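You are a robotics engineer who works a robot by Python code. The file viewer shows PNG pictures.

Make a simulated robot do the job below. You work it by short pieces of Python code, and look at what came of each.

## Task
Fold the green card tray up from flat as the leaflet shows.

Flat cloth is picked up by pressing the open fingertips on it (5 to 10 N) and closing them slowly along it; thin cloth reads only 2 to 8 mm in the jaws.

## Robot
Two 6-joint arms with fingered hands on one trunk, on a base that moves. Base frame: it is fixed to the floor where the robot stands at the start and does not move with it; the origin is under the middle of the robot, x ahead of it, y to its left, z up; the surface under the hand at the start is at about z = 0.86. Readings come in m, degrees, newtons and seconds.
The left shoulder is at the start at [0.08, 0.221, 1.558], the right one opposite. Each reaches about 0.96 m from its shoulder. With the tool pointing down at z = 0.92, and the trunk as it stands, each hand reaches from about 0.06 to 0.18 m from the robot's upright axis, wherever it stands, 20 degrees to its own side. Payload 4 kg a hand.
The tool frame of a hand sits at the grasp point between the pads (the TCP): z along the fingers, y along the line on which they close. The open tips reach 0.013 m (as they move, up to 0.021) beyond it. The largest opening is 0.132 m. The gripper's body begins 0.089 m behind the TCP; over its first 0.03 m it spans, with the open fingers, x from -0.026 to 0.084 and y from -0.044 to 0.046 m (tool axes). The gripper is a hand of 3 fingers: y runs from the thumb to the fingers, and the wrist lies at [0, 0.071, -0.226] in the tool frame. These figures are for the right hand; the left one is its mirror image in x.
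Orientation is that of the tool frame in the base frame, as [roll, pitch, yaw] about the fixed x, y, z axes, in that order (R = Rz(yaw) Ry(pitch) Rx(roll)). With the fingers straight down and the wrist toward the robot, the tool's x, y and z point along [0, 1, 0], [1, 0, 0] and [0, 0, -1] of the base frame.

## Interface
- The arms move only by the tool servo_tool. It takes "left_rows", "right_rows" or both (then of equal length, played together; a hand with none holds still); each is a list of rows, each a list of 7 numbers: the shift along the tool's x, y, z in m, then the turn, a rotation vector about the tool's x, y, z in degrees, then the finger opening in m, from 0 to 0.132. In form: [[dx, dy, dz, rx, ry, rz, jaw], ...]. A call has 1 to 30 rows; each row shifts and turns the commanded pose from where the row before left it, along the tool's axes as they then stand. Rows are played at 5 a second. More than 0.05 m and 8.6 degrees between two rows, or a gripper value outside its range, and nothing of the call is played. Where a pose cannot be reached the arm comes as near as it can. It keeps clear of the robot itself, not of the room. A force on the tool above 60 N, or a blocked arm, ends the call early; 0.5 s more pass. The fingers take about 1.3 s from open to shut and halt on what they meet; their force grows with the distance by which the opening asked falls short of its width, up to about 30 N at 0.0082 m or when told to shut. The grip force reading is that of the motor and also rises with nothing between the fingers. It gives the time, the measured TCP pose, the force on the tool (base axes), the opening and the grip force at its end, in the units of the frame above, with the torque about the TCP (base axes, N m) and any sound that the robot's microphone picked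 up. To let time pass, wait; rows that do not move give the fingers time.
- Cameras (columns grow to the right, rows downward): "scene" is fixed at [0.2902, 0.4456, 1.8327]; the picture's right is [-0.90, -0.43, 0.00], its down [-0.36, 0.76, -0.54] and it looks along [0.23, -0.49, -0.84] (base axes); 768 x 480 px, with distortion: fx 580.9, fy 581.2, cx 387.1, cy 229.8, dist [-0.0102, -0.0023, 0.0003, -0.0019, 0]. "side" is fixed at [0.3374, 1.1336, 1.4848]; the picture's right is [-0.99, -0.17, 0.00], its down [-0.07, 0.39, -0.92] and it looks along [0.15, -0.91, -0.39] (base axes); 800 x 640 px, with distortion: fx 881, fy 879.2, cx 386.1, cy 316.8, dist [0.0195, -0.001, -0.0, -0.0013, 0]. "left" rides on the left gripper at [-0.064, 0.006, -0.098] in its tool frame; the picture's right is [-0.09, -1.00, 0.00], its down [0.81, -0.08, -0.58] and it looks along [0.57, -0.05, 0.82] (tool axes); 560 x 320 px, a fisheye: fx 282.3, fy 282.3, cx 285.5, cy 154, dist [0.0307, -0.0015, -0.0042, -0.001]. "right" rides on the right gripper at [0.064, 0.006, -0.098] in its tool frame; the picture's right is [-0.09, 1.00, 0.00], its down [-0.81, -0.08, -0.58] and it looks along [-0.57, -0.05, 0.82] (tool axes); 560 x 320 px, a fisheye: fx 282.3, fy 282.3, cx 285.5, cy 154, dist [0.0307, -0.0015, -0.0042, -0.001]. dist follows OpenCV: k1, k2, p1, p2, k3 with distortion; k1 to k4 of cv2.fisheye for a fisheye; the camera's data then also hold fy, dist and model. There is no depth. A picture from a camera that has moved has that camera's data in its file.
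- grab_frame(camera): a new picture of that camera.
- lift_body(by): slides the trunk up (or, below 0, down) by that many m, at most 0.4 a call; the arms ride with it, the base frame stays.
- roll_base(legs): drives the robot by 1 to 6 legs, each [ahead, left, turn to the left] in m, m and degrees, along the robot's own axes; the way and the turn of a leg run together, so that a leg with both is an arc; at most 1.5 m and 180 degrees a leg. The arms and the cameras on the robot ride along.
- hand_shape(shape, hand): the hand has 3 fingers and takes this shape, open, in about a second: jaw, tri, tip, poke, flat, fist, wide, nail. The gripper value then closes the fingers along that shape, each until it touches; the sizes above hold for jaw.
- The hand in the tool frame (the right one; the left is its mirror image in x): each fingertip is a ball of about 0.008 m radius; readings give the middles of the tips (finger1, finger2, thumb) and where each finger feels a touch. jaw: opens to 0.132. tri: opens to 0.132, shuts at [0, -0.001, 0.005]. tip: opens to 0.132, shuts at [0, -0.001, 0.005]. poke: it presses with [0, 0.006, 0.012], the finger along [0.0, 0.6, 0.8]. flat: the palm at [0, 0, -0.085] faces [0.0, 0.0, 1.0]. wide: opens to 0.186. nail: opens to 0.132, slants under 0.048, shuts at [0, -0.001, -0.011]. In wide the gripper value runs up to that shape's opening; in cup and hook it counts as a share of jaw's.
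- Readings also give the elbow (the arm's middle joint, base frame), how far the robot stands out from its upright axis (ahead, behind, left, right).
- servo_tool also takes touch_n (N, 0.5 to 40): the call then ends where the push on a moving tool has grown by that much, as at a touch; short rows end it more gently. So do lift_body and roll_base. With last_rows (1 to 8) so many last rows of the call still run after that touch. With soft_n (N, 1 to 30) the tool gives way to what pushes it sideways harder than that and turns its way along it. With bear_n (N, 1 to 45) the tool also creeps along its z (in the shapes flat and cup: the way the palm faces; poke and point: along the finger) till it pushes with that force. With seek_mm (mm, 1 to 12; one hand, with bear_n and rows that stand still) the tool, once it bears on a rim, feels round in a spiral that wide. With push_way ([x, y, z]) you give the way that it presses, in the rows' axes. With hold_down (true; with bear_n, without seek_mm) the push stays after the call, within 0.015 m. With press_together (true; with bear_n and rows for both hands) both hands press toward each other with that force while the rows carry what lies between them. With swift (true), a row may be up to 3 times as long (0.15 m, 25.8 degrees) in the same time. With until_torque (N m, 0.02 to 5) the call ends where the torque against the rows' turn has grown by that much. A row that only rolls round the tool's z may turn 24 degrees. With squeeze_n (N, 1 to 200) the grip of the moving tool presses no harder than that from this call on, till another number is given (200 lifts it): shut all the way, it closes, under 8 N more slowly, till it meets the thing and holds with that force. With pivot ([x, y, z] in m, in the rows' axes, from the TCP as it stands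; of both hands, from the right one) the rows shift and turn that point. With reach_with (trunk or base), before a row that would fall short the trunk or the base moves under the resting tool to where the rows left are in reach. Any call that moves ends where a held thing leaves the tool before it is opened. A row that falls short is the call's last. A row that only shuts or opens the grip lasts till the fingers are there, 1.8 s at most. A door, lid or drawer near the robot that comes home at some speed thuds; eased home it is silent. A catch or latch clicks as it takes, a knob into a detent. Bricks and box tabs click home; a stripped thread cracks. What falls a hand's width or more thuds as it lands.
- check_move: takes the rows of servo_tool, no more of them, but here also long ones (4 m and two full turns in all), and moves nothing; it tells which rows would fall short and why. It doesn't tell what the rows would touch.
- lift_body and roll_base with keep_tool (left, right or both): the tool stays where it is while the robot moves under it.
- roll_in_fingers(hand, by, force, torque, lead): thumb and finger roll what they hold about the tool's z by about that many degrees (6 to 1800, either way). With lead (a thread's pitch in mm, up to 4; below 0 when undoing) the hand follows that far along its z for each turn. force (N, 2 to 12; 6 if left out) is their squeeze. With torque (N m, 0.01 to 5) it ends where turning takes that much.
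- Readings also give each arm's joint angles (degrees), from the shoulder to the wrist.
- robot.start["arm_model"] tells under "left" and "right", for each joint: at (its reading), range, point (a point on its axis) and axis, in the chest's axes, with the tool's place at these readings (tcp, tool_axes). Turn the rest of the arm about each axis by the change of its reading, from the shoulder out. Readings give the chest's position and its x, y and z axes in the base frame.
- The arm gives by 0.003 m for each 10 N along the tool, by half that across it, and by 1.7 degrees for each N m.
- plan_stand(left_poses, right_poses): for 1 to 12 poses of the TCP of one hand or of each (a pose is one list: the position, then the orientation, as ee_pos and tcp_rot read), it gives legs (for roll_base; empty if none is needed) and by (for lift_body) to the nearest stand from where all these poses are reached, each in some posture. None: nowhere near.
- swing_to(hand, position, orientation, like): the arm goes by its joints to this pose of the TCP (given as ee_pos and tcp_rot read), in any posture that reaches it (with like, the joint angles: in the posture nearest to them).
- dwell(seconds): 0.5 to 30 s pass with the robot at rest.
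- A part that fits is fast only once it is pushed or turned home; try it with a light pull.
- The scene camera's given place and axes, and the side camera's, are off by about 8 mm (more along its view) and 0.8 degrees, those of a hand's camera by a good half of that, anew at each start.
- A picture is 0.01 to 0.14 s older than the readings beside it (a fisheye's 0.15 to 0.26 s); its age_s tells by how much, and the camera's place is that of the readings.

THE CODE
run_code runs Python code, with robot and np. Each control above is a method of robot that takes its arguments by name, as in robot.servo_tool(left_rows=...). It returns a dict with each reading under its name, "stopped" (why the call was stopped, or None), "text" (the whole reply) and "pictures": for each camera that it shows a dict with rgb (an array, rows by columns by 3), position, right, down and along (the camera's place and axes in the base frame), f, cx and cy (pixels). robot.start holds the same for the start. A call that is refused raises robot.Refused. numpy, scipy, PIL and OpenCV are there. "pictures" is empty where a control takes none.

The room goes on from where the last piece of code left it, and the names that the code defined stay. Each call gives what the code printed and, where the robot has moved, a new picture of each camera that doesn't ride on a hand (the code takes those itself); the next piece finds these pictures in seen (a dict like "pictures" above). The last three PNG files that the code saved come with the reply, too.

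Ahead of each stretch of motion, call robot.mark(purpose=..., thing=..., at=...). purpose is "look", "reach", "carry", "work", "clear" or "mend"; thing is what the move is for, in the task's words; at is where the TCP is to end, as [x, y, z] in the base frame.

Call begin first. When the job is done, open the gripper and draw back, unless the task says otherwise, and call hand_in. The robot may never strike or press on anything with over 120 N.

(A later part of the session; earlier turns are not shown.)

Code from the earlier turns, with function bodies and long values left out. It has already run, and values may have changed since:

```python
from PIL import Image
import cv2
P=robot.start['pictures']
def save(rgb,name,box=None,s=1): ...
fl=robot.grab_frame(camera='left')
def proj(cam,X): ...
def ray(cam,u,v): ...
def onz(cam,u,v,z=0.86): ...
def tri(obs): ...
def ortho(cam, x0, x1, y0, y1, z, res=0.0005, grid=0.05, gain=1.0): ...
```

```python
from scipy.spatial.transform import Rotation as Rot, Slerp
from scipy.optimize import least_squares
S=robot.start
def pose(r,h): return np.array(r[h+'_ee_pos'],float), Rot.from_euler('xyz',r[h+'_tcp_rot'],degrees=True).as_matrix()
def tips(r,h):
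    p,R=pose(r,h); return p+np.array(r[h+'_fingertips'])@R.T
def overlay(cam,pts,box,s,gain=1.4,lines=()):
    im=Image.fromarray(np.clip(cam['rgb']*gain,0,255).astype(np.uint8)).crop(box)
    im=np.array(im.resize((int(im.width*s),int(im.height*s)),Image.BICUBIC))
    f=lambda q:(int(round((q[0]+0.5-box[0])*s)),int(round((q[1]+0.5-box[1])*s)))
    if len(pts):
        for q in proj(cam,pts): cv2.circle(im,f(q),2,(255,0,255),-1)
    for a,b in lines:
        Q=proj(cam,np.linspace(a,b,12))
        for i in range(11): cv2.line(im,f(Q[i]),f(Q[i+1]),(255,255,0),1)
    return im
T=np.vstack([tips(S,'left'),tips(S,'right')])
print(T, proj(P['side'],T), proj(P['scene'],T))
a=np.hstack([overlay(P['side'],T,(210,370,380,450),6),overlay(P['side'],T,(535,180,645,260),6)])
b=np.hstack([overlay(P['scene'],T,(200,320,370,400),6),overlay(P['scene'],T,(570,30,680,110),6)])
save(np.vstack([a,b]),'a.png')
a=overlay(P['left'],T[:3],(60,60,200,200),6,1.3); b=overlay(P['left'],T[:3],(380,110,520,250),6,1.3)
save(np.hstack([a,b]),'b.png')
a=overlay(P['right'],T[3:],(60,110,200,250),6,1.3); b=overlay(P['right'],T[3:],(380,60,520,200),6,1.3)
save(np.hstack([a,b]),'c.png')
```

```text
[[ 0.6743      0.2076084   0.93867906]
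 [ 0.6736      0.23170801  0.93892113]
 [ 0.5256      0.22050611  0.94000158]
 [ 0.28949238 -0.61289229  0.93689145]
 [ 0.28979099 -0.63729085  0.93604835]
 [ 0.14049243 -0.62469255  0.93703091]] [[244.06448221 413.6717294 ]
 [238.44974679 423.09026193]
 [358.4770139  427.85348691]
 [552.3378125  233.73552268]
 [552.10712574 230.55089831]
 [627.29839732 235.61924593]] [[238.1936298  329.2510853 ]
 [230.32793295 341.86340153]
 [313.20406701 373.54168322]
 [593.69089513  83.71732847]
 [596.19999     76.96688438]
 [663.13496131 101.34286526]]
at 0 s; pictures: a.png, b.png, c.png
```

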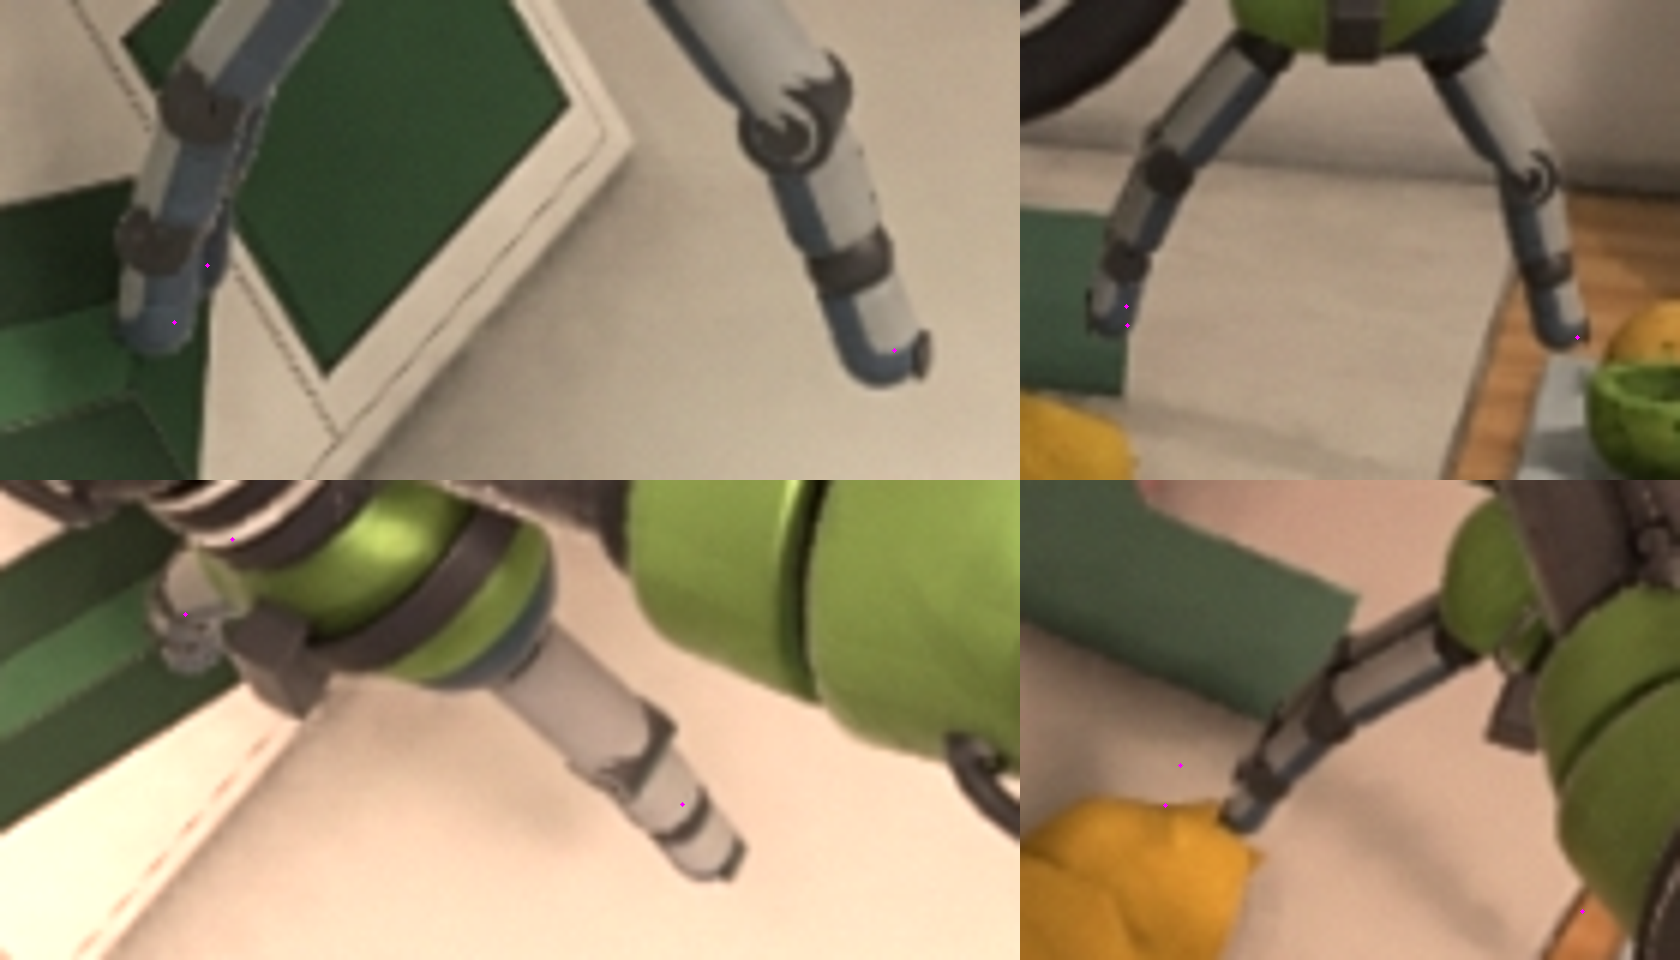

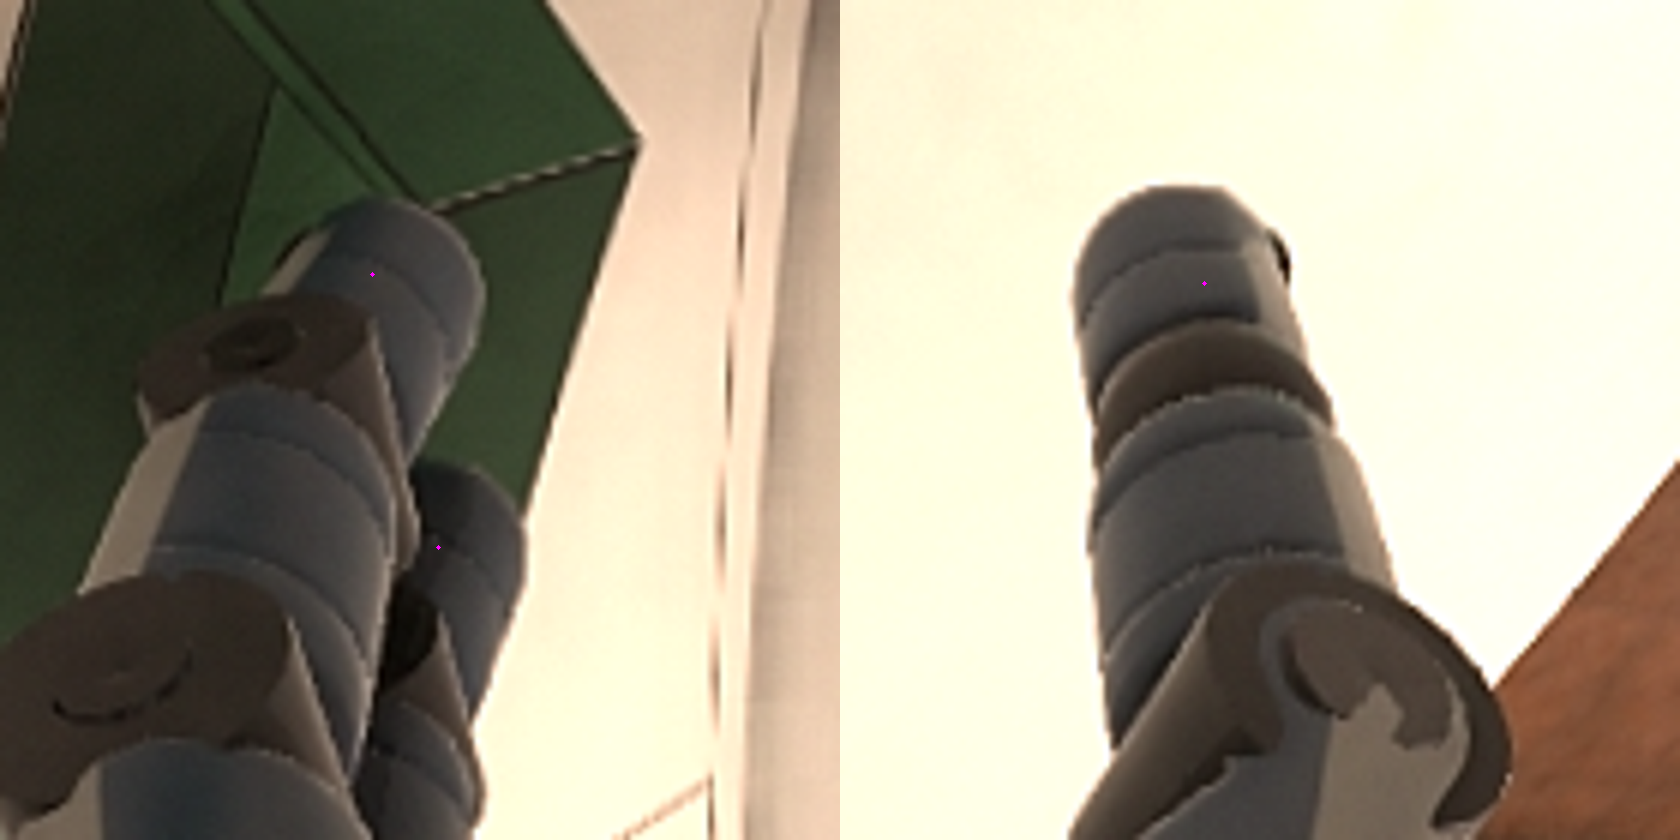

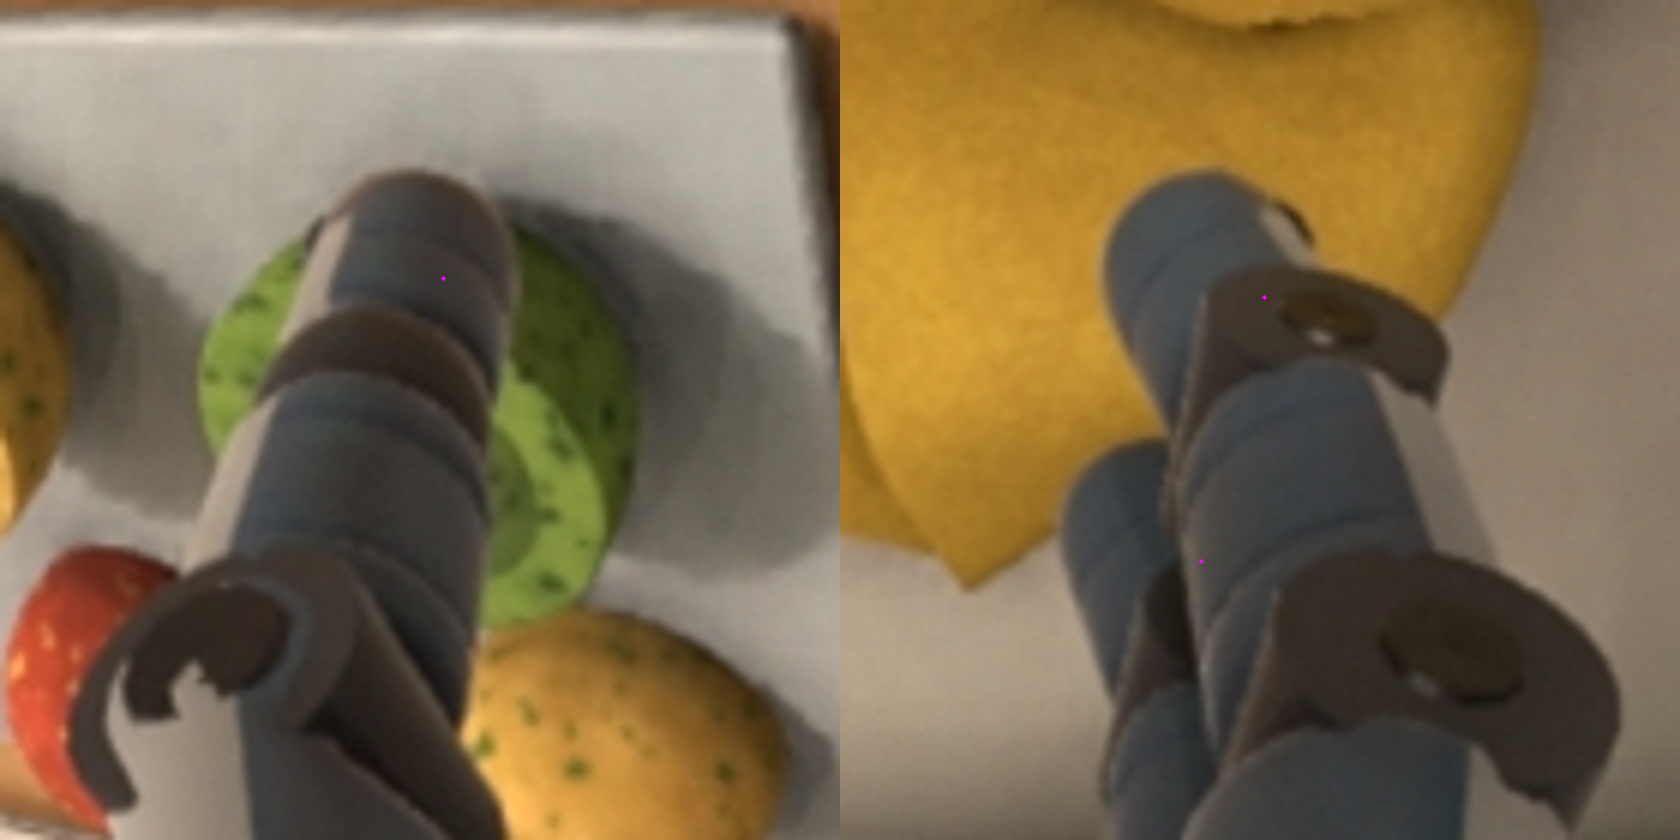

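```python
sc_o=[(169,448),(134,657),(370,469),(331,705),(721,531),(681,766),(917,577),(883,787),(274,388),(323,373),(385,377),(735,438),(800,456),(837,484),(214,747),(251,778),(316,796),(667,855),(729,861),(777,845),(204,165)]
sd_o=[(180,415),(147,622),(383,433),(345,665),(727,487),(693,720),(926,530),(893,737),(282,356),(332,339),(394,342),(745,395),(812,412),(847,440),(226,712),(265,740),(328,756),(680,809),(742,813),(789,797)]
sc_o=sc_o[:20]
o2w=lambda c,r:np.array([0.85-r*0.0006,-c*0.0006,0.86])
uv_sc=proj(P['scene'],[o2w(*q) for q in sc_o]); uv_sd=proj(P['side'],[o2w(*q) for q in sd_o])
def adj(cam,x):
    c=dict(cam); R=Rot.from_rotvec(x[3:6]).as_matrix()
    c['position']=np.array(cam['position'])+x[:3]
    for k in('right','down','along'): c[k]=R@np.array(cam[k])
    return c
known={'side':[(T[1],(235.3,422.8)),(T[2],(356.2,428.2)),(T[3],(549.5,232.0)),(T[5],(624.5,234.2))],
       'scene':[(T[2],(317.0,381.5)),(T[3],(605.8,85.3))]}
def res(x):
    a=adj(P['scene'],x[:6]); b=adj(P['side'],x[6:12]); z=x[12]
    X=np.c_[x[13:].reshape(-1,2),np.full(20,z)]
    r=[(proj(a,X)-uv_sc).ravel()/0.6,(proj(b,X)-uv_sd).ravel()/0.6]
    for c,k in((a,'scene'),(b,'side')):
        for Xk,uv in known[k]: r.append((proj(c,Xk)[0]-uv)/0.8)
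    r+= [x[0:3]/0.008,x[3:6]/0.01,x[6:9]/0.008,x[9:12]/0.01,[(z-0.862)/0.006]]
    return np.concatenate(r)
x0=np.r_[np.zeros(12),0.862,np.array([o2w(*q)[:2] for q in sc_o]).ravel()]
sol=least_squares(res,x0); print(np.round(sol.x[:13],4), np.sqrt(np.mean(sol.fun**2)))
CAL={'scene':sol.x[:6],'side':sol.x[6:12]}
XB=sol.x[13:].reshape(-1,2)
C0=XB[2:6].mean(0); eu=(XB[2]+XB[3]-XB[4]-XB[5]); eu/=np.linalg.norm(eu); ev=np.array([eu[1],-eu[0]])
print(C0,eu,ev,np.degrees(np.arctan2(ev[1],ev[0])))
print(np.round(np.c_[(XB-C0)@eu,(XB-C0)@ev],4))
sc=adj(P['scene'],CAL['scene']); sd=adj(P['side'],CAL['side'])
uvz=lambda X:np.round([(X[:2]-C0)@eu,(X[:2]-C0)@ev,X[2]],3)
# screen
X,e=tri([(sc,350+822/3.6-.5,642/3.6-.5),(sd,320+957/4-.5,190+372/4-.5)]);print('screen far top',X,uvz(X),e)
X=onz(sd,320+828/4,190+807/4,sol.x[12]);print('screen near bottom',X,uvz(X))
for nm,(u,v) in {'yellow1':(350+750/3.6,532/3.6),'yellow2':(350+707/3.6,397/3.6),'red1':(350+395/3.6,340/3.6),'red2':(350+512/3.6,285/3.6),'rack':(303,194),'rack2':(362,137),'leaflet':(328,271),'woodcorner':(350+975/3.6,610/3.6)}.items():
    print(nm,uvz(onz(sc,u,v,0.865)))
```

```text
[ 0.0077 -0.0156 -0.0153  0.0014 -0.0052  0.0122  0.0014 -0.0023  0.0035
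  0.0038  0.0017 -0.0037  0.8614] 0.40198745124128005
[ 0.49805916 -0.3142159 ] [0.16053444 0.98703024] [ 0.98703024 -0.16053444] -9.23791819032527
[[ 0.2241  0.0623]
 [ 0.2235 -0.0628]
 [ 0.1048  0.0703]
 [ 0.1041 -0.0703]
 [-0.1041  0.0703]
 [-0.1048 -0.0703]
 [-0.2228  0.0632]
 [-0.2238 -0.0619]
 [ 0.1693  0.1071]
 [ 0.1422  0.1213]
 [ 0.1057  0.1252]
 [-0.1037  0.1257]
 [-0.1435  0.1217]
 [-0.1675  0.1089]
 [ 0.1681 -0.1079]
 [ 0.1434 -0.1214]
 [ 0.1042 -0.125 ]
 [-0.1056 -0.1237]
 [-0.1421 -0.1206]
 [-0.1683 -0.1066]]
screen far top [ 0.2739443  -0.35021099  0.9281341 ] [-0.072 -0.215  0.928] [array([0., 0.]), array([0., 0.])]
screen near bottom [ 0.31986792 -0.05609163  0.86138232] [ 0.226 -0.217  0.861]
yellow1 [-0.177 -0.139  0.865]
yellow2 [-0.262 -0.068  0.865]
red1 [-0.192  0.118  0.865]
red2 [-0.279  0.082  0.865]
rack [0.233 0.231 0.865]
rack2 [0.041 0.224 0.865]
leaflet [0.343 0.079 0.865]
woodcorner [-0.199 -0.272  0.865]
at 0 s; pictures: none, as the robot has not moved
```

```python
ZT=0.860
EU=np.r_[eu,0]; EV=np.r_[ev,0]; EZ=np.array([0,0,1.])
TR={'c':np.r_[C0,ZT],'u':EU.copy(),'v':EV.copy()}
def W(u,v,z): return TR['c']+u*TR['u']+v*TR['v']+z*EZ
def D(u,v,z): return u*TR['u']+v*TR['v']+z*EZ
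def U(X): X=np.asarray(X)-TR['c']; return np.stack([X@TR['u'],X@TR['v'],X@EZ],-1)
def UD(X): X=np.asarray(X); return np.stack([X@TR['u'],X@TR['v'],X@EZ],-1)
AM=S['arm_model']; JI=[0,1,3,4,5,6]
def fk(h,q,chest=None,full=False):
    m=AM[h]; R=np.eye(3); t=np.zeros(3); pts=[]
    for i in JI:
        p=np.array(m['point'][i]); a=np.array(m['axis'][i]); a=a/np.linalg.norm(a)
        pts.append(R@p+t)
        Ri=Rot.from_rotvec(a*np.radians(q[i]-m['at'][i])).as_matrix()
        t=R@(p-Ri@p)+t; R=R@Ri
    p=R@np.array(m['tcp'])+t; Rt=R@np.array(m['tool_axes']).T
    cp,cR=chest if chest is not None else CH
    if full: return cp+cR@p,cR@Rt,np.array(pts)@cR.T+cp
    return cp+cR@p,cR@Rt
def chest(r): return np.array(r['chest position'],float),np.array(r['chest axes'],float).T
CH=chest(S)
for h in('left','right'): print(fk(h,S[h+'_joint angles']),pose(S,h)[0])
def ik(h,p,R,q0,chest=None):
    rg=np.array(AM[h]['range'])[JI]
    def f(x):
        q=np.zeros(7); q[JI]=x; a,b=fk(h,q,chest)
        return np.r_[(a-p)*10,Rot.from_matrix(b@R.T).as_rotvec()]
    x=np.clip(np.array(q0,float)[JI],rg[:,0]+.01,rg[:,1]-.01)
    s=least_squares(f,x,bounds=(rg[:,0],rg[:,1]),x_scale=50,max_nfev=60)
    q=np.zeros(7); q[JI]=s.x
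    return q,np.linalg.norm(s.fun)
def ori(ydir,zdir=(0,0,-1)):
    z=D(*zdir); z=z/np.linalg.norm(z); y=D(*ydir); y=y-z*(y@z); y/=np.linalg.norm(y)
    return np.array([np.cross(y,z),y,z]).T
np.set_printoptions(suppress=True,precision=4,linewidth=160)
for h in('left','right'):
    for pos in [(0,0.13,0.01),(0,-0.13,0.01),(0.23 if h=='left' else -0.23,0,0.01)]:
        for nm,y in(('+v',(0,1,0)),('+u',(1,0,0)),('-u',(-1,0,0)),('-v',(0,-1,0))):
            out=[]
            for q6 in(-120,0,120):
                q,e=ik(h,W(*pos),ori(y),[0,30,0,60,0,-80,q6])
                out.append((e,q))
            e,q=min(out,key=lambda t:t[0])
            print(h,pos,nm,np.round(q),round(e,3))
```

```text
(array([0.59829215, 0.22110249, 0.94457121]), array([[-8.49748779e-05,  1.00001251e+00,  3.64904331e-03],
       [ 1.00000094e+00,  7.68603653e-05,  6.84852553e-05],
       [ 6.98925959e-05,  3.64934853e-03, -1.00001337e+00]])) [0.6003 0.2196 0.9435]
(array([ 0.21277826, -0.62399968,  0.94360389]), array([[ 0.00111607,  1.00000872,  0.00122944],
       [ 0.9999983 , -0.00111926, -0.00194648],
       [-0.00194548,  0.00123152, -1.00000826]])) [ 0.2154 -0.6248  0.9413]
left (0, 0.13, 0.01) +v [-44.  47.   0.  12.  24. -48.  19.] 1.251
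left (0, 0.13, 0.01) +u [-44.  46.   0.  12.  80. -22.  55.] 1.016
left (0, 0.13, 0.01) -u [-47.  47.   0.  12. 144.  45. 152.] 1.216
left (0, 0.13, 0.01) -v [-47.  45.   0.  12.  86.  16. 124.] 0.979
left (0, -0.13, 0.01) +v [-56.  46.   0.  12.  28. -74.  35.] 0.296
left (0, -0.13, 0.01) +u [-56.  33.   0.  33.  40. -43. 112.] 0.0
left (0, -0.13, 0.01) -u [-64.  46.   0.  12. 158.  76. 154.] 0.329
left (0, -0.13, 0.01) -v [-66.  39.   0.  23. -47. -48. -95.] 0.0
left (0.23, 0, 0.01) +v [-32.  46.   0.  12.  14. -85.  18.] 0.206
left (0.23, 0, 0.01) +u [-27.  29.   0.  41.  43. -63.  90.] 0.0
left (0.23, 0, 0.01) -u [-40.  45.   0.  12. 146.  77. 135.] 0.102
left (0.23, 0, 0.01) -v [ -38.   20.    0.   55.  -27.  -42. -137.] 0.0
right (0, 0.13, 0.01) +v [ 12.  46.   0.  12.  -1. -85.  -2.] 0.255
right (0, 0.13, 0.01) +u [  5.  44.   0.  12. 136.  67. 116.] 0.022
right (0, 0.13, 0.01) -u [  19.   45.    0.   12. -138.   68. -120.] 0.045
right (0, 0.13, 0.01) -v [ 13.  20.   0.  55.   6. -35. 172.] 0.023
right (0, -0.13, 0.01) +v [  13.   -5.    0.   87.   -3. -115.   -5.] 0.132
right (0, -0.13, 0.01) +u [  1. -11.   0.  92. -39. -89. -78.] 0.0
right (0, -0.13, 0.01) -u [ 27.  -9.   0.  91.  38. -95.  71.] 0.0
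right (0, -0.13, 0.01) -v [ 16. -21.   0. 101.   6. -40. 170.] 0.0
right (-0.23, 0, 0.01) +v [ 36.  44.   0.  12. -17. -92. -22.] 0.022
right (-0.23, 0, 0.01) +u [  33.   16.    0.   61.  -41.  -65. -100.] 0.0
right (-0.23, 0, 0.01) -u [ 47.  34.   0.  33.  31. -93.  47.] 0.0
right (-0.23, 0, 0.01) -v [ 45.  11.   0.  68.  30. -49. 131.] 0.0
at 0 s; pictures: none, as the robot has not moved
```

```python
save(np.clip(P['scene']['rgb']*2.2,0,255),'a.png',(420,140,768,480),3)
save(np.clip(P['side']['rgb']*2.2,0,255),'b.png',(450,280,800,640),3)
for z in(0.2,0.3,0.4):
    print(z,[np.round(onz(sc,u,v,z),3) for u,v in[(470,478),(497,405),(600,398),(660,425)]])
print([uvz(onz(sd,u,v,0.0)) for u,v in[(577,632),(543,622),(573,508)]])
print([uvz(onz(sd,u,v,0.86)) for u,v in[(597,296),(800,318),(487,636),(615,200)]])
```

```text
0.2 [array([0.231, 0.094, 0.2  ]), array([ 0.234, -0.115,  0.2  ]), array([-0.019, -0.259,  0.2  ]), array([-0.186, -0.258,  0.2  ])]
0.3 [array([0.235, 0.114, 0.3  ]), array([ 0.238, -0.082,  0.3  ]), array([ 0.001, -0.217,  0.3  ]), array([-0.156, -0.216,  0.3  ])]
0.4 [array([0.24 , 0.135, 0.4  ]), array([ 0.242, -0.048,  0.4  ]), array([ 0.021, -0.174,  0.4  ]), array([-0.126, -0.173,  0.4  ])]
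[array([-0.253, -0.303,  0.   ]), array([-0.26 , -0.223,  0.   ]), array([-0.739, -0.229,  0.   ])]
[array([-0.202, -0.274,  0.86 ]), array([-0.211, -0.629,  0.86 ]), array([ 0.737, -0.27 ,  0.86 ]), array([-0.896, -0.244,  0.86 ])]
at 0 s; pictures: a.png, b.png
```

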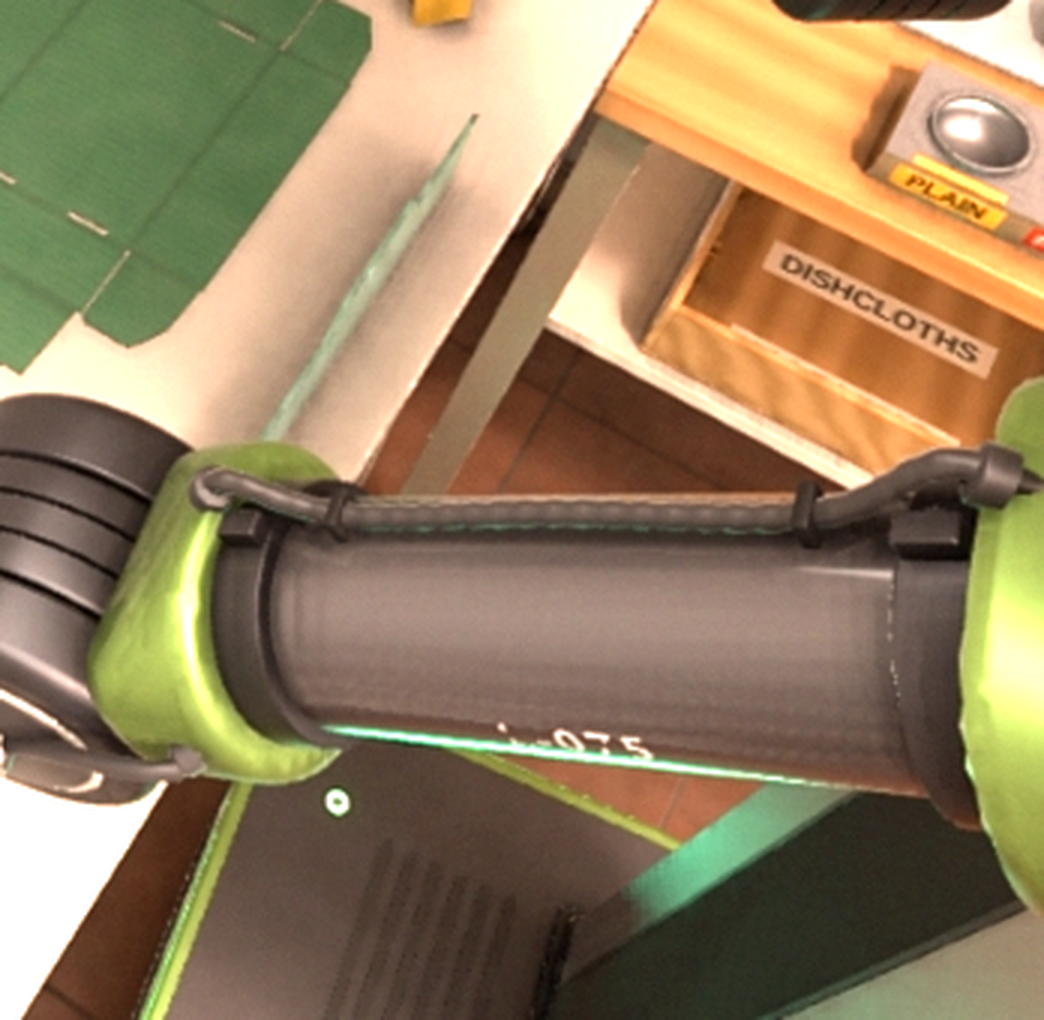

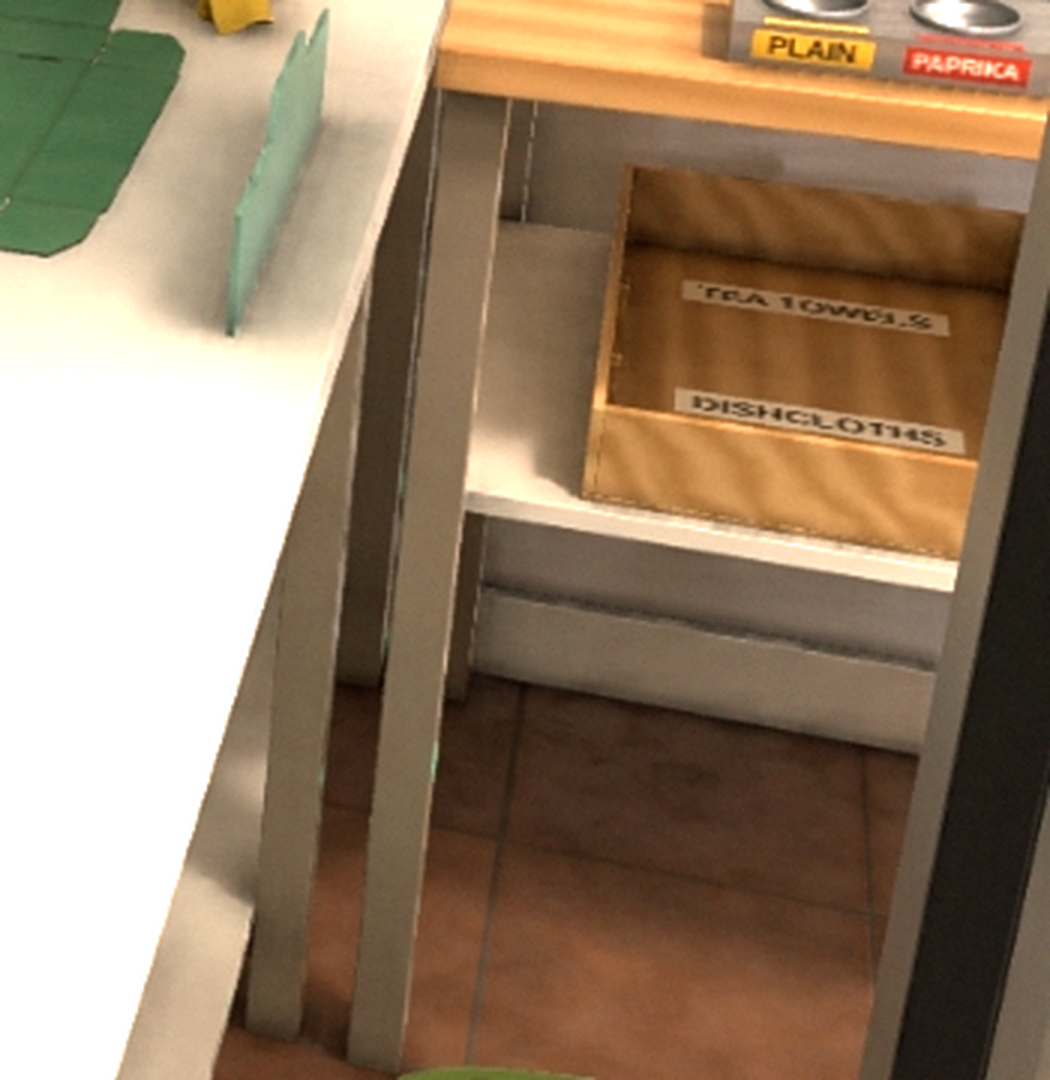

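```python
def stand(u,v,head,dz):
    p=W(u,v,0); R=Rot.from_euler('z',head,degrees=True).as_matrix()
    return np.array([p[0],p[1],1.5585+dz])+R@np.array([0.004,0,0]),R
def best_ik(h,p,R,ch,seeds=(-140,-40,40,140)):
    out=[]
    for q6 in seeds:
        q,e=ik(h,p,R,[0,20,0,70,0,-70,q6],ch); out.append((round(e,3),abs(q[4]),q))
    e,_,q=min(out,key=lambda t:t[:2]); return q,e
tn=lambda a:np.tan(np.radians(a))
cands=[('right','far thumb',(-0.03,0.115,0.01),(0,-1,0),(0,-tn(20),-1)),
('right','far fingers',(-0.03,0.115,0.01),(0,1,0),(0,-tn(10),-1)),
('right','near fingers',(-0.03,-0.115,0.01),(0,-1,0),(0,tn(20),-1)),
('left','far thumb',(0.03,0.115,0.01),(0,-1,0),(0,-tn(20),-1)),
('left','near fingers',(0.03,-0.115,0.01),(0,-1,0),(0,tn(20),-1)),
('left','hold',(0.06,0,0.01),(1,0,0),(-tn(20),0,-1)),
('right','hold',(-0.06,0,0.01),(-1,0,0),(tn(20),0,-1)),
('left','end',(0.22,0,0.01),(1,0,0),(-tn(20),0,-1)),
('right','end',(-0.22,0,0.01),(-1,0,0),(tn(20),0,-1)),
('left','endthumb',(0.22,0,0.01),(-1,0,0),(-tn(20),0,-1)),
('right','endthumb',(-0.22,0,0.01),(1,0,0),(tn(20),0,-1)),
('left','ears',(0.14,0,0.03),(0,-1,0),(-tn(20),0,-1)),
('right','ears',(-0.14,0,0.03),(0,-1,0),(tn(20),0,-1)),
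('left','ears+',(0.14,0,0.03),(0,1,0),(-tn(20),tn(20),-1)),
('right','ears+',(-0.14,0,0.03),(0,1,0),(tn(20),tn(20),-1)),
]
for dz in(-0.08,-0.18):
    ch=stand(0.10,-0.55,-9.2,dz); print(dz)
    for h,nm,p,y,z in cands:
        q,e=best_ik(h,W(*p),ori(y,z),ch); print('  ',h,nm,np.round(q),e)
```

```text
-0.08
   right far thumb [  -9.   42.    0.   34.   -3.  -56. -170.] 0.0
   right far fingers [ -7.  53.   0.  12.   6. -98.   7.] 0.334
   right near fingers [ -23.  -23.    0.  109.  -37.  -34. -136.] 0.0
   left far thumb [ -26.   53.    0.   12.  -14.  -39. -144.] 0.178
   left near fingers [ -54.   -3.    0.   92.  -55.  -59. -109.] 0.0
   left hold [-14.  17.   0.  66.  61. -75.  92.] 0.0
   right hold [ 10.  16.   0.  68.  59. -96.  80.] 0.0
   left end [  5.  15.   0.  70.  60. -92.  83.] 0.0
   right end [  28.   26.    0.   53.   54. -107.   66.] 0.0
   left endthumb [-11.  15.   0.  78. -20. -96. -81.] 0.0
   right endthumb [  13.   16.    0.   77.  -19.  -88. -103.] 0.0
   left ears [ -15.    5.    0.   91.    7.  -52. -160.] 0.0
   right ears [ 14.   4.   0.  91.  28. -60. 167.] 0.0
   left ears+ [ -12.   14.    0.   80.   24. -110.   14.] 0.0
   right ears+ [  13.   12.    0.   83.   16. -115.  -12.] 0.079
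-0.18
   right far thumb [  -9.   37.    0.   59.   -3.  -77. -171.] 0.0
   right far fingers [  -7.   61.    0.   12.    6. -115.    8.] 0.154
   right near fingers [ -23.  -23.    0.  126.  -27.  -48. -149.] 0.0
   left far thumb [ -26.   56.    0.   24.  -10.  -62. -151.] 0.0
   left near fingers [ -54.   -3.    0.  108.  -49.  -69. -123.] 0.0
   left hold [-14.  16.   0.  85.  58. -84. 107.] 0.0
   right hold [  10.   15.    0.   86.   62. -104.   95.] 0.0
   left end [   5.   14.    0.   88.   61. -100.   98.] 0.0
   right end [  28.   22.    0.   76.   60. -115.   84.] 0.058
   left endthumb [ -11.   16.    0.   93.  -21. -112.  -86.] 0.0
   right endthumb [  13.   17.    0.   92.  -20. -103. -109.] 0.0
   left ears [ -15.    6.    0.  105.    6.  -68. -158.] 0.0
   right ears [ 15.   6.   0. 105.  27. -75. 172.] 0.049
   left ears+ [ -12.   10.    0.  100.   28. -115.   22.] 0.178
   right ears+ [  13.    4.    0.  106.   20. -115.   -6.] 0.351
at 0 s; pictures: none, as the robot has not moved
```

```python
def to_rows(p0,R0,seq):
    rows=[];p,R=p0,R0
    for p1,R1,w in seq:
        rows.append([*map(float,R.T@(p1-p)),*map(float,np.degrees(Rot.from_matrix(R.T@R1).as_rotvec())),float(w)]); p,R=p1,R1
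    return rows
def orth(R): return Rot.from_matrix(R).as_matrix()
def ease(n,k=0.5):
    t=np.arange(1,n+1)/n; return (1-k)*t+k*(3*t**2-2*t**3)
def rowmax(rows):
    r=np.array(rows); return np.linalg.norm(r[:,:3],axis=1).max().round(4),np.linalg.norm(r[:,3:6],axis=1).max().round(2)
ST=(0.11,-0.535,-12,-0.11)
chF=stand(*ST)
RL=ori((0,-1,0),(0,-tn(15),-1)); RR=ori((-1,0,0),(tn(18),0,-1))
qL,e=best_ik('left',W(0.04,0.11,0.07),RL,chF); print(qL,e)
qR,e=best_ik('right',W(-0.05,0.0,0.07),RR,chF); print(qR,e)
print(best_ik('left',W(0.04,0.115,0.0),ori((0,-1,0),(0,-tn(25),-1)),chF))
def jpath(h,r,q1,n,w0,w1,lift=0.0):
    q0=np.array(r[h+'_joint angles']); ch=chest(r); p0,R0=pose(r,h); off=p0-fk(h,q0,ch)[0]; seq=[]
    for t in ease(n):
        p,R=fk(h,q0+(q1-q0)*t,ch); seq.append((p+off+EZ*lift*np.sin(np.pi*t**0.7),orth(R),w0+(w1-w0)*t))
    return seq
sL=jpath('left',S,qL,26,0.132,0.04,0.0); sR=jpath('right',S,qR,26,0.132,0.0,0.0)
for a,b in zip(sL[::2],sR[::2]):
    print(U(a[0]),U(a[0]+a[1]@[0,a[2]/2+.016,0]),U(a[0]-a[1]@[0,a[2]/2+.016,0]),'|',U(b[0]),U(b[0]+b[1]@[0,b[2]/2+.016,0]),U(b[0]-b[1]@[0,b[2]/2+.016,0]))
rl=to_rows(*pose(S,'left'),sL); rr=to_rows(*pose(S,'right'),sR); print(rowmax(rl),rowmax(rr))
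print(robot.check_move(left_rows=rl,right_rows=rr)['text'])
for nm,a,b in(('lf top right',(240,141),None),('lf top left',(7,349),(6,329)),('lf bot left',(160,465),(162,569)),('lf bot right',(328,271),(316,393))):
    if b: X,e=tri([(sc,*a),(sd,*b)]); print(nm,U(X),e)
```

```text
[ -25.1501   40.3394    0.       52.2021  -12.0925  -70.7091 -150.3073] 0.0
[   6.2384   13.9882    0.       86.8508   59.4561 -103.3591   94.7394] 0.0
(array([ -23.3155,   55.0045,    0.    ,   12.0932,   -9.0512,  -48.602 , -148.4462]), np.float64(0.107))
[0.5354 0.0225 0.0842] [0.5441 0.103  0.0864] [ 0.5267 -0.058   0.082 ] | [-0.3497 -0.2128  0.0804] [-0.3387 -0.133   0.0833] [-0.3606 -0.2925  0.0775]
[0.5147 0.0396 0.087 ] [0.5123 0.1177 0.0942] [ 0.517  -0.0385  0.0798] | [-0.3415 -0.1719  0.0796] [-0.336  -0.0957  0.0894] [-0.347  -0.248   0.0699]
[0.4879 0.0577 0.0924] [0.4727 0.1303 0.1058] [ 0.5031 -0.0149  0.079 ] | [-0.3265 -0.1236  0.0814] [-0.3276 -0.0532  0.0986] [-0.3253 -0.194   0.0642]
[0.4566 0.0737 0.1006] [0.4286 0.1366 0.1206] [0.4846 0.0108 0.0807] | [-0.3027 -0.0727  0.086 ] [-0.3113 -0.0103  0.1096] [-0.2941 -0.135   0.0624]
[0.4232 0.0853 0.1111] [0.3844 0.1344 0.1368] [0.4621 0.0362 0.0853] | [-0.2691 -0.024   0.0929] [-0.2854  0.0286  0.1202] [-0.2527 -0.0766  0.0656]
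[0.3906 0.0914 0.1224] [0.3446 0.1235 0.152 ] [0.4365 0.0592 0.0929] | [-0.2255  0.018   0.1008] [-0.2489  0.0602  0.1279] [-0.2021 -0.0242  0.0737]
[0.3615 0.0925 0.1334] [0.3133 0.1066 0.1643] [0.4098 0.0784 0.1026] | [-0.1727  0.0501  0.1086] [-0.2014  0.0825  0.1317] [-0.1441  0.0178  0.0855]
[0.3381 0.0906 0.1431] [0.2923 0.0878 0.1726] [0.384  0.0934 0.1135] | [-0.1127  0.0705  0.1159] [-0.1439  0.0945  0.1325] [-0.0815  0.0465  0.0993]
[0.321  0.0884 0.151 ] [0.2813 0.0719 0.1772] [0.3607 0.1049 0.1249] | [-0.0483  0.0785  0.1236] [-0.0791  0.0958  0.1329] [-0.0175  0.0612  0.1143]
[0.3096 0.0881 0.1577] [0.2781 0.062  0.1794] [0.3411 0.1141 0.136 ] | [0.0164 0.0749 0.1328] [-0.0117  0.0871  0.1358] [0.0445 0.0627 0.1297]
[0.3025 0.0906 0.1637] [0.2796 0.059  0.1809] [0.3254 0.1221 0.1465] | [0.0767 0.0621 0.1441] [0.0526 0.0705 0.1427] [0.1008 0.0537 0.1455]
[0.298  0.0956 0.1695] [0.2827 0.0617 0.1828] [0.3133 0.1295 0.1561] | [0.1284 0.0439 0.1572] [0.1085 0.0496 0.1534] [0.1483 0.0383 0.1611]
[0.2949 0.1018 0.1749] [0.2855 0.0676 0.1854] [0.3044 0.136  0.1645] | [0.1685 0.0248 0.1704] [0.1522 0.0286 0.1656] [0.1848 0.021  0.1752]
(np.float64(0.0185), np.float64(8.88)) (np.float64(0.0329), np.float64(5.64))
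every row is in reach
left fingertips at the last pose, as now bent (base frame): [[0.573, -0.031, 1.052], [0.574, -0.055, 1.052], [0.718, -0.036, 1.015]]
right fingertips at the last pose, as now bent (base frame): [[0.557, -0.202, 1.01], [0.533, -0.203, 1.01], [0.538, -0.061, 1.057]]
lf top left [0.7604 0.2266 0.2686] [array([1.5, 0.5]), array([-1.7, -0.9])]
lf bot left [0.7612 0.0764 0.0099] [array([0., 0.]), array([-0.,  0.])]
lf bot right [0.3445 0.0759 0.0093] [array([0.4, 0.2]), array([-0.5, -0.1])]
at 0 s; pictures: scene, side
```

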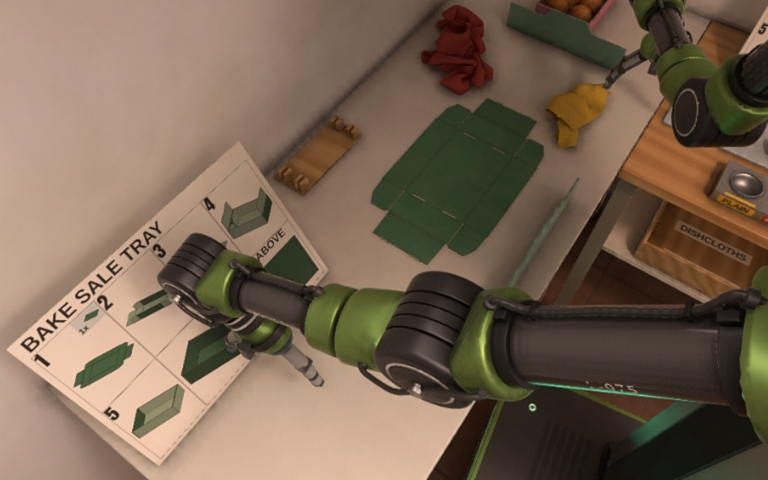

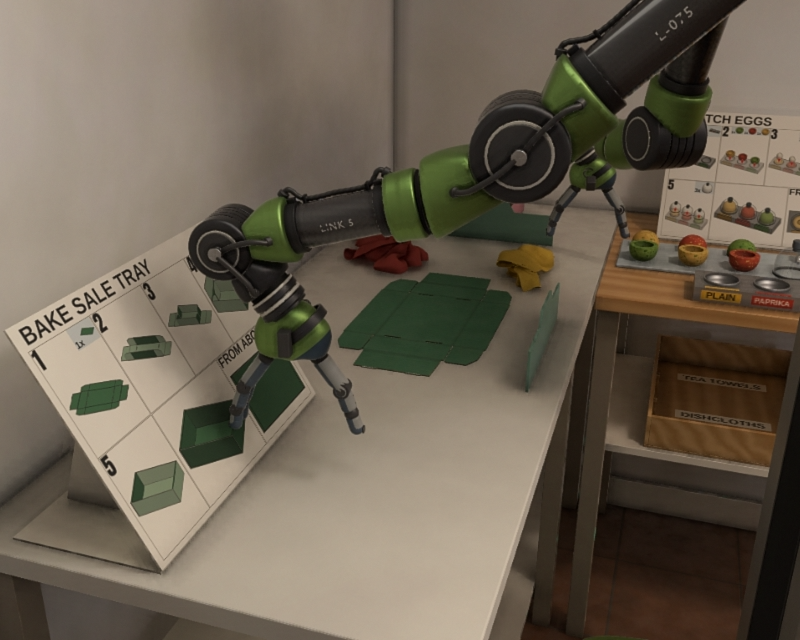

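```python
ST=(0.11,-0.535,-12,-0.14); chF=stand(*ST)
print(best_ik('left',W(0.04,0.115,0.0),ori((0,-1,0),(0,-tn(25),-1)),chF))
qL,e=best_ik('left',W(0.04,0.11,0.07),RL,chF); qR,e2=best_ik('right',W(-0.06,0.0,0.07),RR,chF); print(qL,qR,e,e2)
def mixpath(h,r,q1,n,w0,w1,bulge):
    s=jpath(h,r,q1,n,w0,w1); p0=pose(r,h)[0]; p1=s[-1][0]
    return [(p0+(p1-p0)*t+np.array(bulge)*np.sin(np.pi*t**0.8),R,w) for t,(p,R,w) in zip(ease(n),s)]
sL=mixpath('left',S,qL,28,0.132,0.04,D(0,-0.02,0.015)); sR=mixpath('right',S,qR,28,0.132,0.0,D(0,0.03,0.02))
worst=min((0.07+0.58*U(x)[2]-U(x)[1]) for p,R,w in sL for x in(p+R@[0,w/2+.016,0],p-R@[0,w/2+.016,0],p+R@[-.084,0,-.1]) )
print('leaflet margin',worst, U(sL[-1][0]),U(sR[-1][0]))
rl=to_rows(*pose(S,'left'),sL); rr=to_rows(*pose(S,'right'),sR); print(rowmax(rl),rowmax(rr))
c=robot.check_move(left_rows=rl,right_rows=rr)['text']; print(c)
def show(r,hs=('left','right')):
    print('t',r['time_s'],'stopped:',r['stopped'], {k:v for k,v in r.items() if 'sound' in k or 'heard' in k or 'touch' in k})
    for h in hs:
        p,R=pose(r,h)
        print(' ',h,r[h+'_shape'],'uvz',U(p),'y',UD(R[:,1]).round(2),'z',UD(R[:,2]).round(2),'F',UD(np.array(r[h+'_contact_force'])).round(1),'w',r[h+'_width'],'g',r[h+'_finger_force'],'q',r[h+'_joint angles'])
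        print('    tips',U(tips(r,h)).round(4).tolist())
if 'every row is in reach' in c and worst>0.015:
    robot.mark(purpose='reach',thing='green card tray',at=list(map(float,W(0.04,0.11,0.07))))
    r=robot.hand_shape(shape='nail',hand='left'); print(r['left_fingertips'])
    r=robot.servo_tool(left_rows=rl,right_rows=rr); print(r['text']); show(r)
```

```text
(array([ -23.2824,   57.521 ,    0.    ,   12.0934,   -8.1922,  -54.0551, -149.7908]), np.float64(0.048))
[ -25.1496   40.214     0.       57.4245  -11.7737  -75.6961 -151.4083] [   7.439    14.8204    0.       90.7325   60.672  -106.7257   98.3645] 0.0 0.0
leaflet margin 0.027381247352582974 [0.2938 0.1048 0.2073] [0.1739 0.0185 0.2063]
(np.float64(0.0131), np.float64(8.25)) (np.float64(0.0263), np.float64(5.26))
left hand would fall short: row 1, 2, 3, 4, 5, 20, 21, 22, 23, 24, 25, 26, 27, 28 (row 1: joint 5 at its end (1 is at the shoulder); short by 0.007 m and 3.0 degrees; another posture of the arm reaches the last pose; with reach_with the robot looks for a place from which the rows are in reach)
right hand would fall short: row 9, 11, 13, 14, 15, 16, 17, 18, 19, 20, 21, 22, 23, 24, 25, 26, 28 (row 9: joint 5 at its end (1 is at the shoulder); short by 0.026 m and 5.0 degrees; another posture of the arm reaches the last pose; with reach_with the robot looks for a place from which the rows are in reach)
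left fingertips at the last pose, as now bent (base frame): [[0.573, -0.031, 1.082], [0.575, -0.055, 1.082], [0.718, -0.036, 1.045]]
right fingertips at the last pose, as now bent (base frame): [[0.558, -0.212, 1.04], [0.534, -0.214, 1.04], [0.539, -0.072, 1.086]]
at 0 s; pictures: scene, side
```

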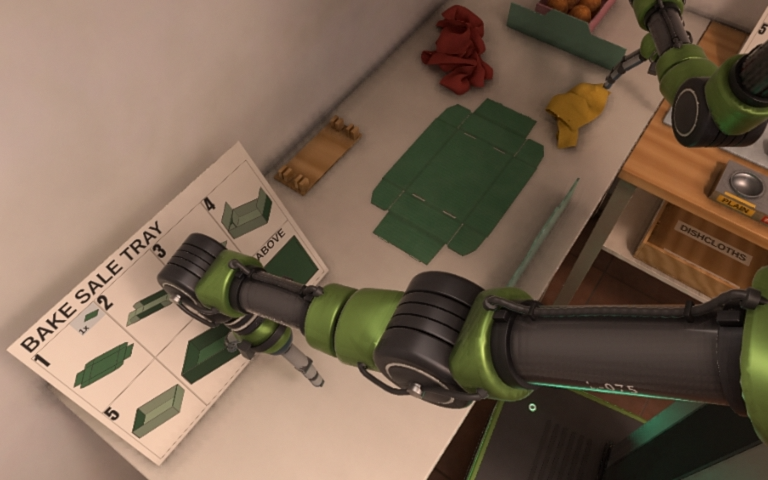

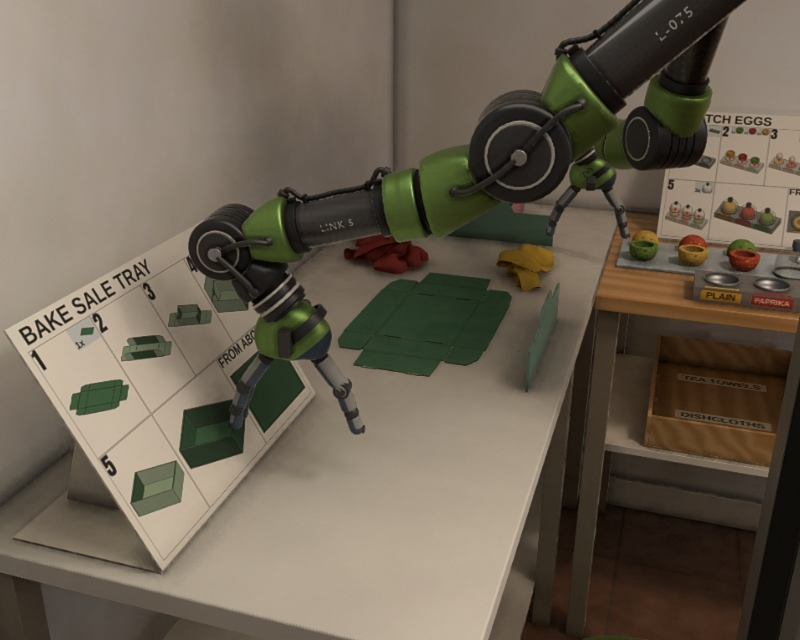

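```python
ST=(0.11,-0.52,-14,-0.14); chF=stand(*ST)
print(best_ik('left',W(0.05,0.115,0.0),ori((0,-1,0),(0,-tn(25),-1)),chF))
qL,e=best_ik('left',W(0.05,0.11,0.07),RL,chF); qR,e2=best_ik('right',W(-0.06,0.0,0.07),RR,chF); print(qL,qR,e,e2)
def bentpath(h,r,q1,n,w0,w1,bulge):
    q0=np.array(r[h+'_joint angles']); ch=chest(r); p0,R0=pose(r,h); off=p0-fk(h,q0,ch)[0]; p1=fk(h,q1,ch)[0]+off; seq=[]
    for t in ease(n):
        q=q0+(q1-q0)*t; tgt=p0+(p1-p0)*t+np.array(bulge)*np.sin(np.pi*t**0.8)
        def f(x):
            qq=q.copy(); qq[[0,1,3]]=x; return fk(h,qq,ch)[0]+off-tgt
        q[[0,1,3]]=least_squares(f,q[[0,1,3]]).x
        p,R=fk(h,q,ch); seq.append((p+off,orth(R),w0+(w1-w0)*t))
    return seq
sL=bentpath('left',S,qL,30,0.132,0.04,D(0,-0.02,0.015)); sR=bentpath('right',S,qR,30,0.132,0.0,D(0,0.03,0.02))
worst=min((0.07+0.58*U(x)[2]-U(x)[1]) for p,R,w in sL for x in(p+R@[0,w/2+.016,0],p-R@[0,w/2+.016,0],p+R@[-.084,0,-.1],p+R@[0,.12,-.226]) )
print('leaflet margin',worst, U(sL[-1][0]),U(sR[-1][0]))
rl=to_rows(*pose(S,'left'),sL); rr=to_rows(*pose(S,'right'),sR); print(rowmax(rl),rowmax(rr))
c=robot.check_move(left_rows=rl,right_rows=rr)['text']; print(c)
if 'every row is in reach' in c and worst>0.015:
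    robot.mark(purpose='reach',thing='green card tray',at=list(map(float,W(0.05,0.11,0.07))))
    r=robot.hand_shape(shape='nail',hand='left'); print(r['left_fingertips'])
    r=robot.servo_tool(left_rows=rl,right_rows=rr); print(r['text']); show(r)
```

```text
(array([ -21.0731,   46.9711,    0.    ,   32.854 ,   -7.0643,  -66.5833, -152.1228]), np.float64(0.0))
[ -23.031    35.0221    0.       66.5412  -11.5589  -79.5164 -152.3389] [   5.3142   13.6833    0.       92.307    60.7754 -106.8331   98.8238] 0.0 0.0
leaflet margin 0.023950780834366595 [0.3223 0.0851 0.2074] [0.1898 0.0055 0.2063]
(np.float64(0.0109), np.float64(39.3)) (np.float64(0.0249), np.float64(5.04))
left hand would fall short: row 9, 10, 11, 12, 13, 14, 15, 16, 17, 18, 19 (row 9: joint 5 at its end (1 is at the shoulder); short by 0.01 m and 39.0 degrees; another posture of the arm reaches the last pose; with reach_with the robot looks for a place from which the rows are in reach)
left fingertips at the last pose, as now bent (base frame): [[0.558, -0.002, 1.082], [0.56, -0.026, 1.082], [0.703, -0.002, 1.045]]
right fingertips at the last pose, as now bent (base frame): [[0.55, -0.194, 1.04], [0.526, -0.196, 1.04], [0.526, -0.054, 1.087]]
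at 0 s; pictures: scene, side
```

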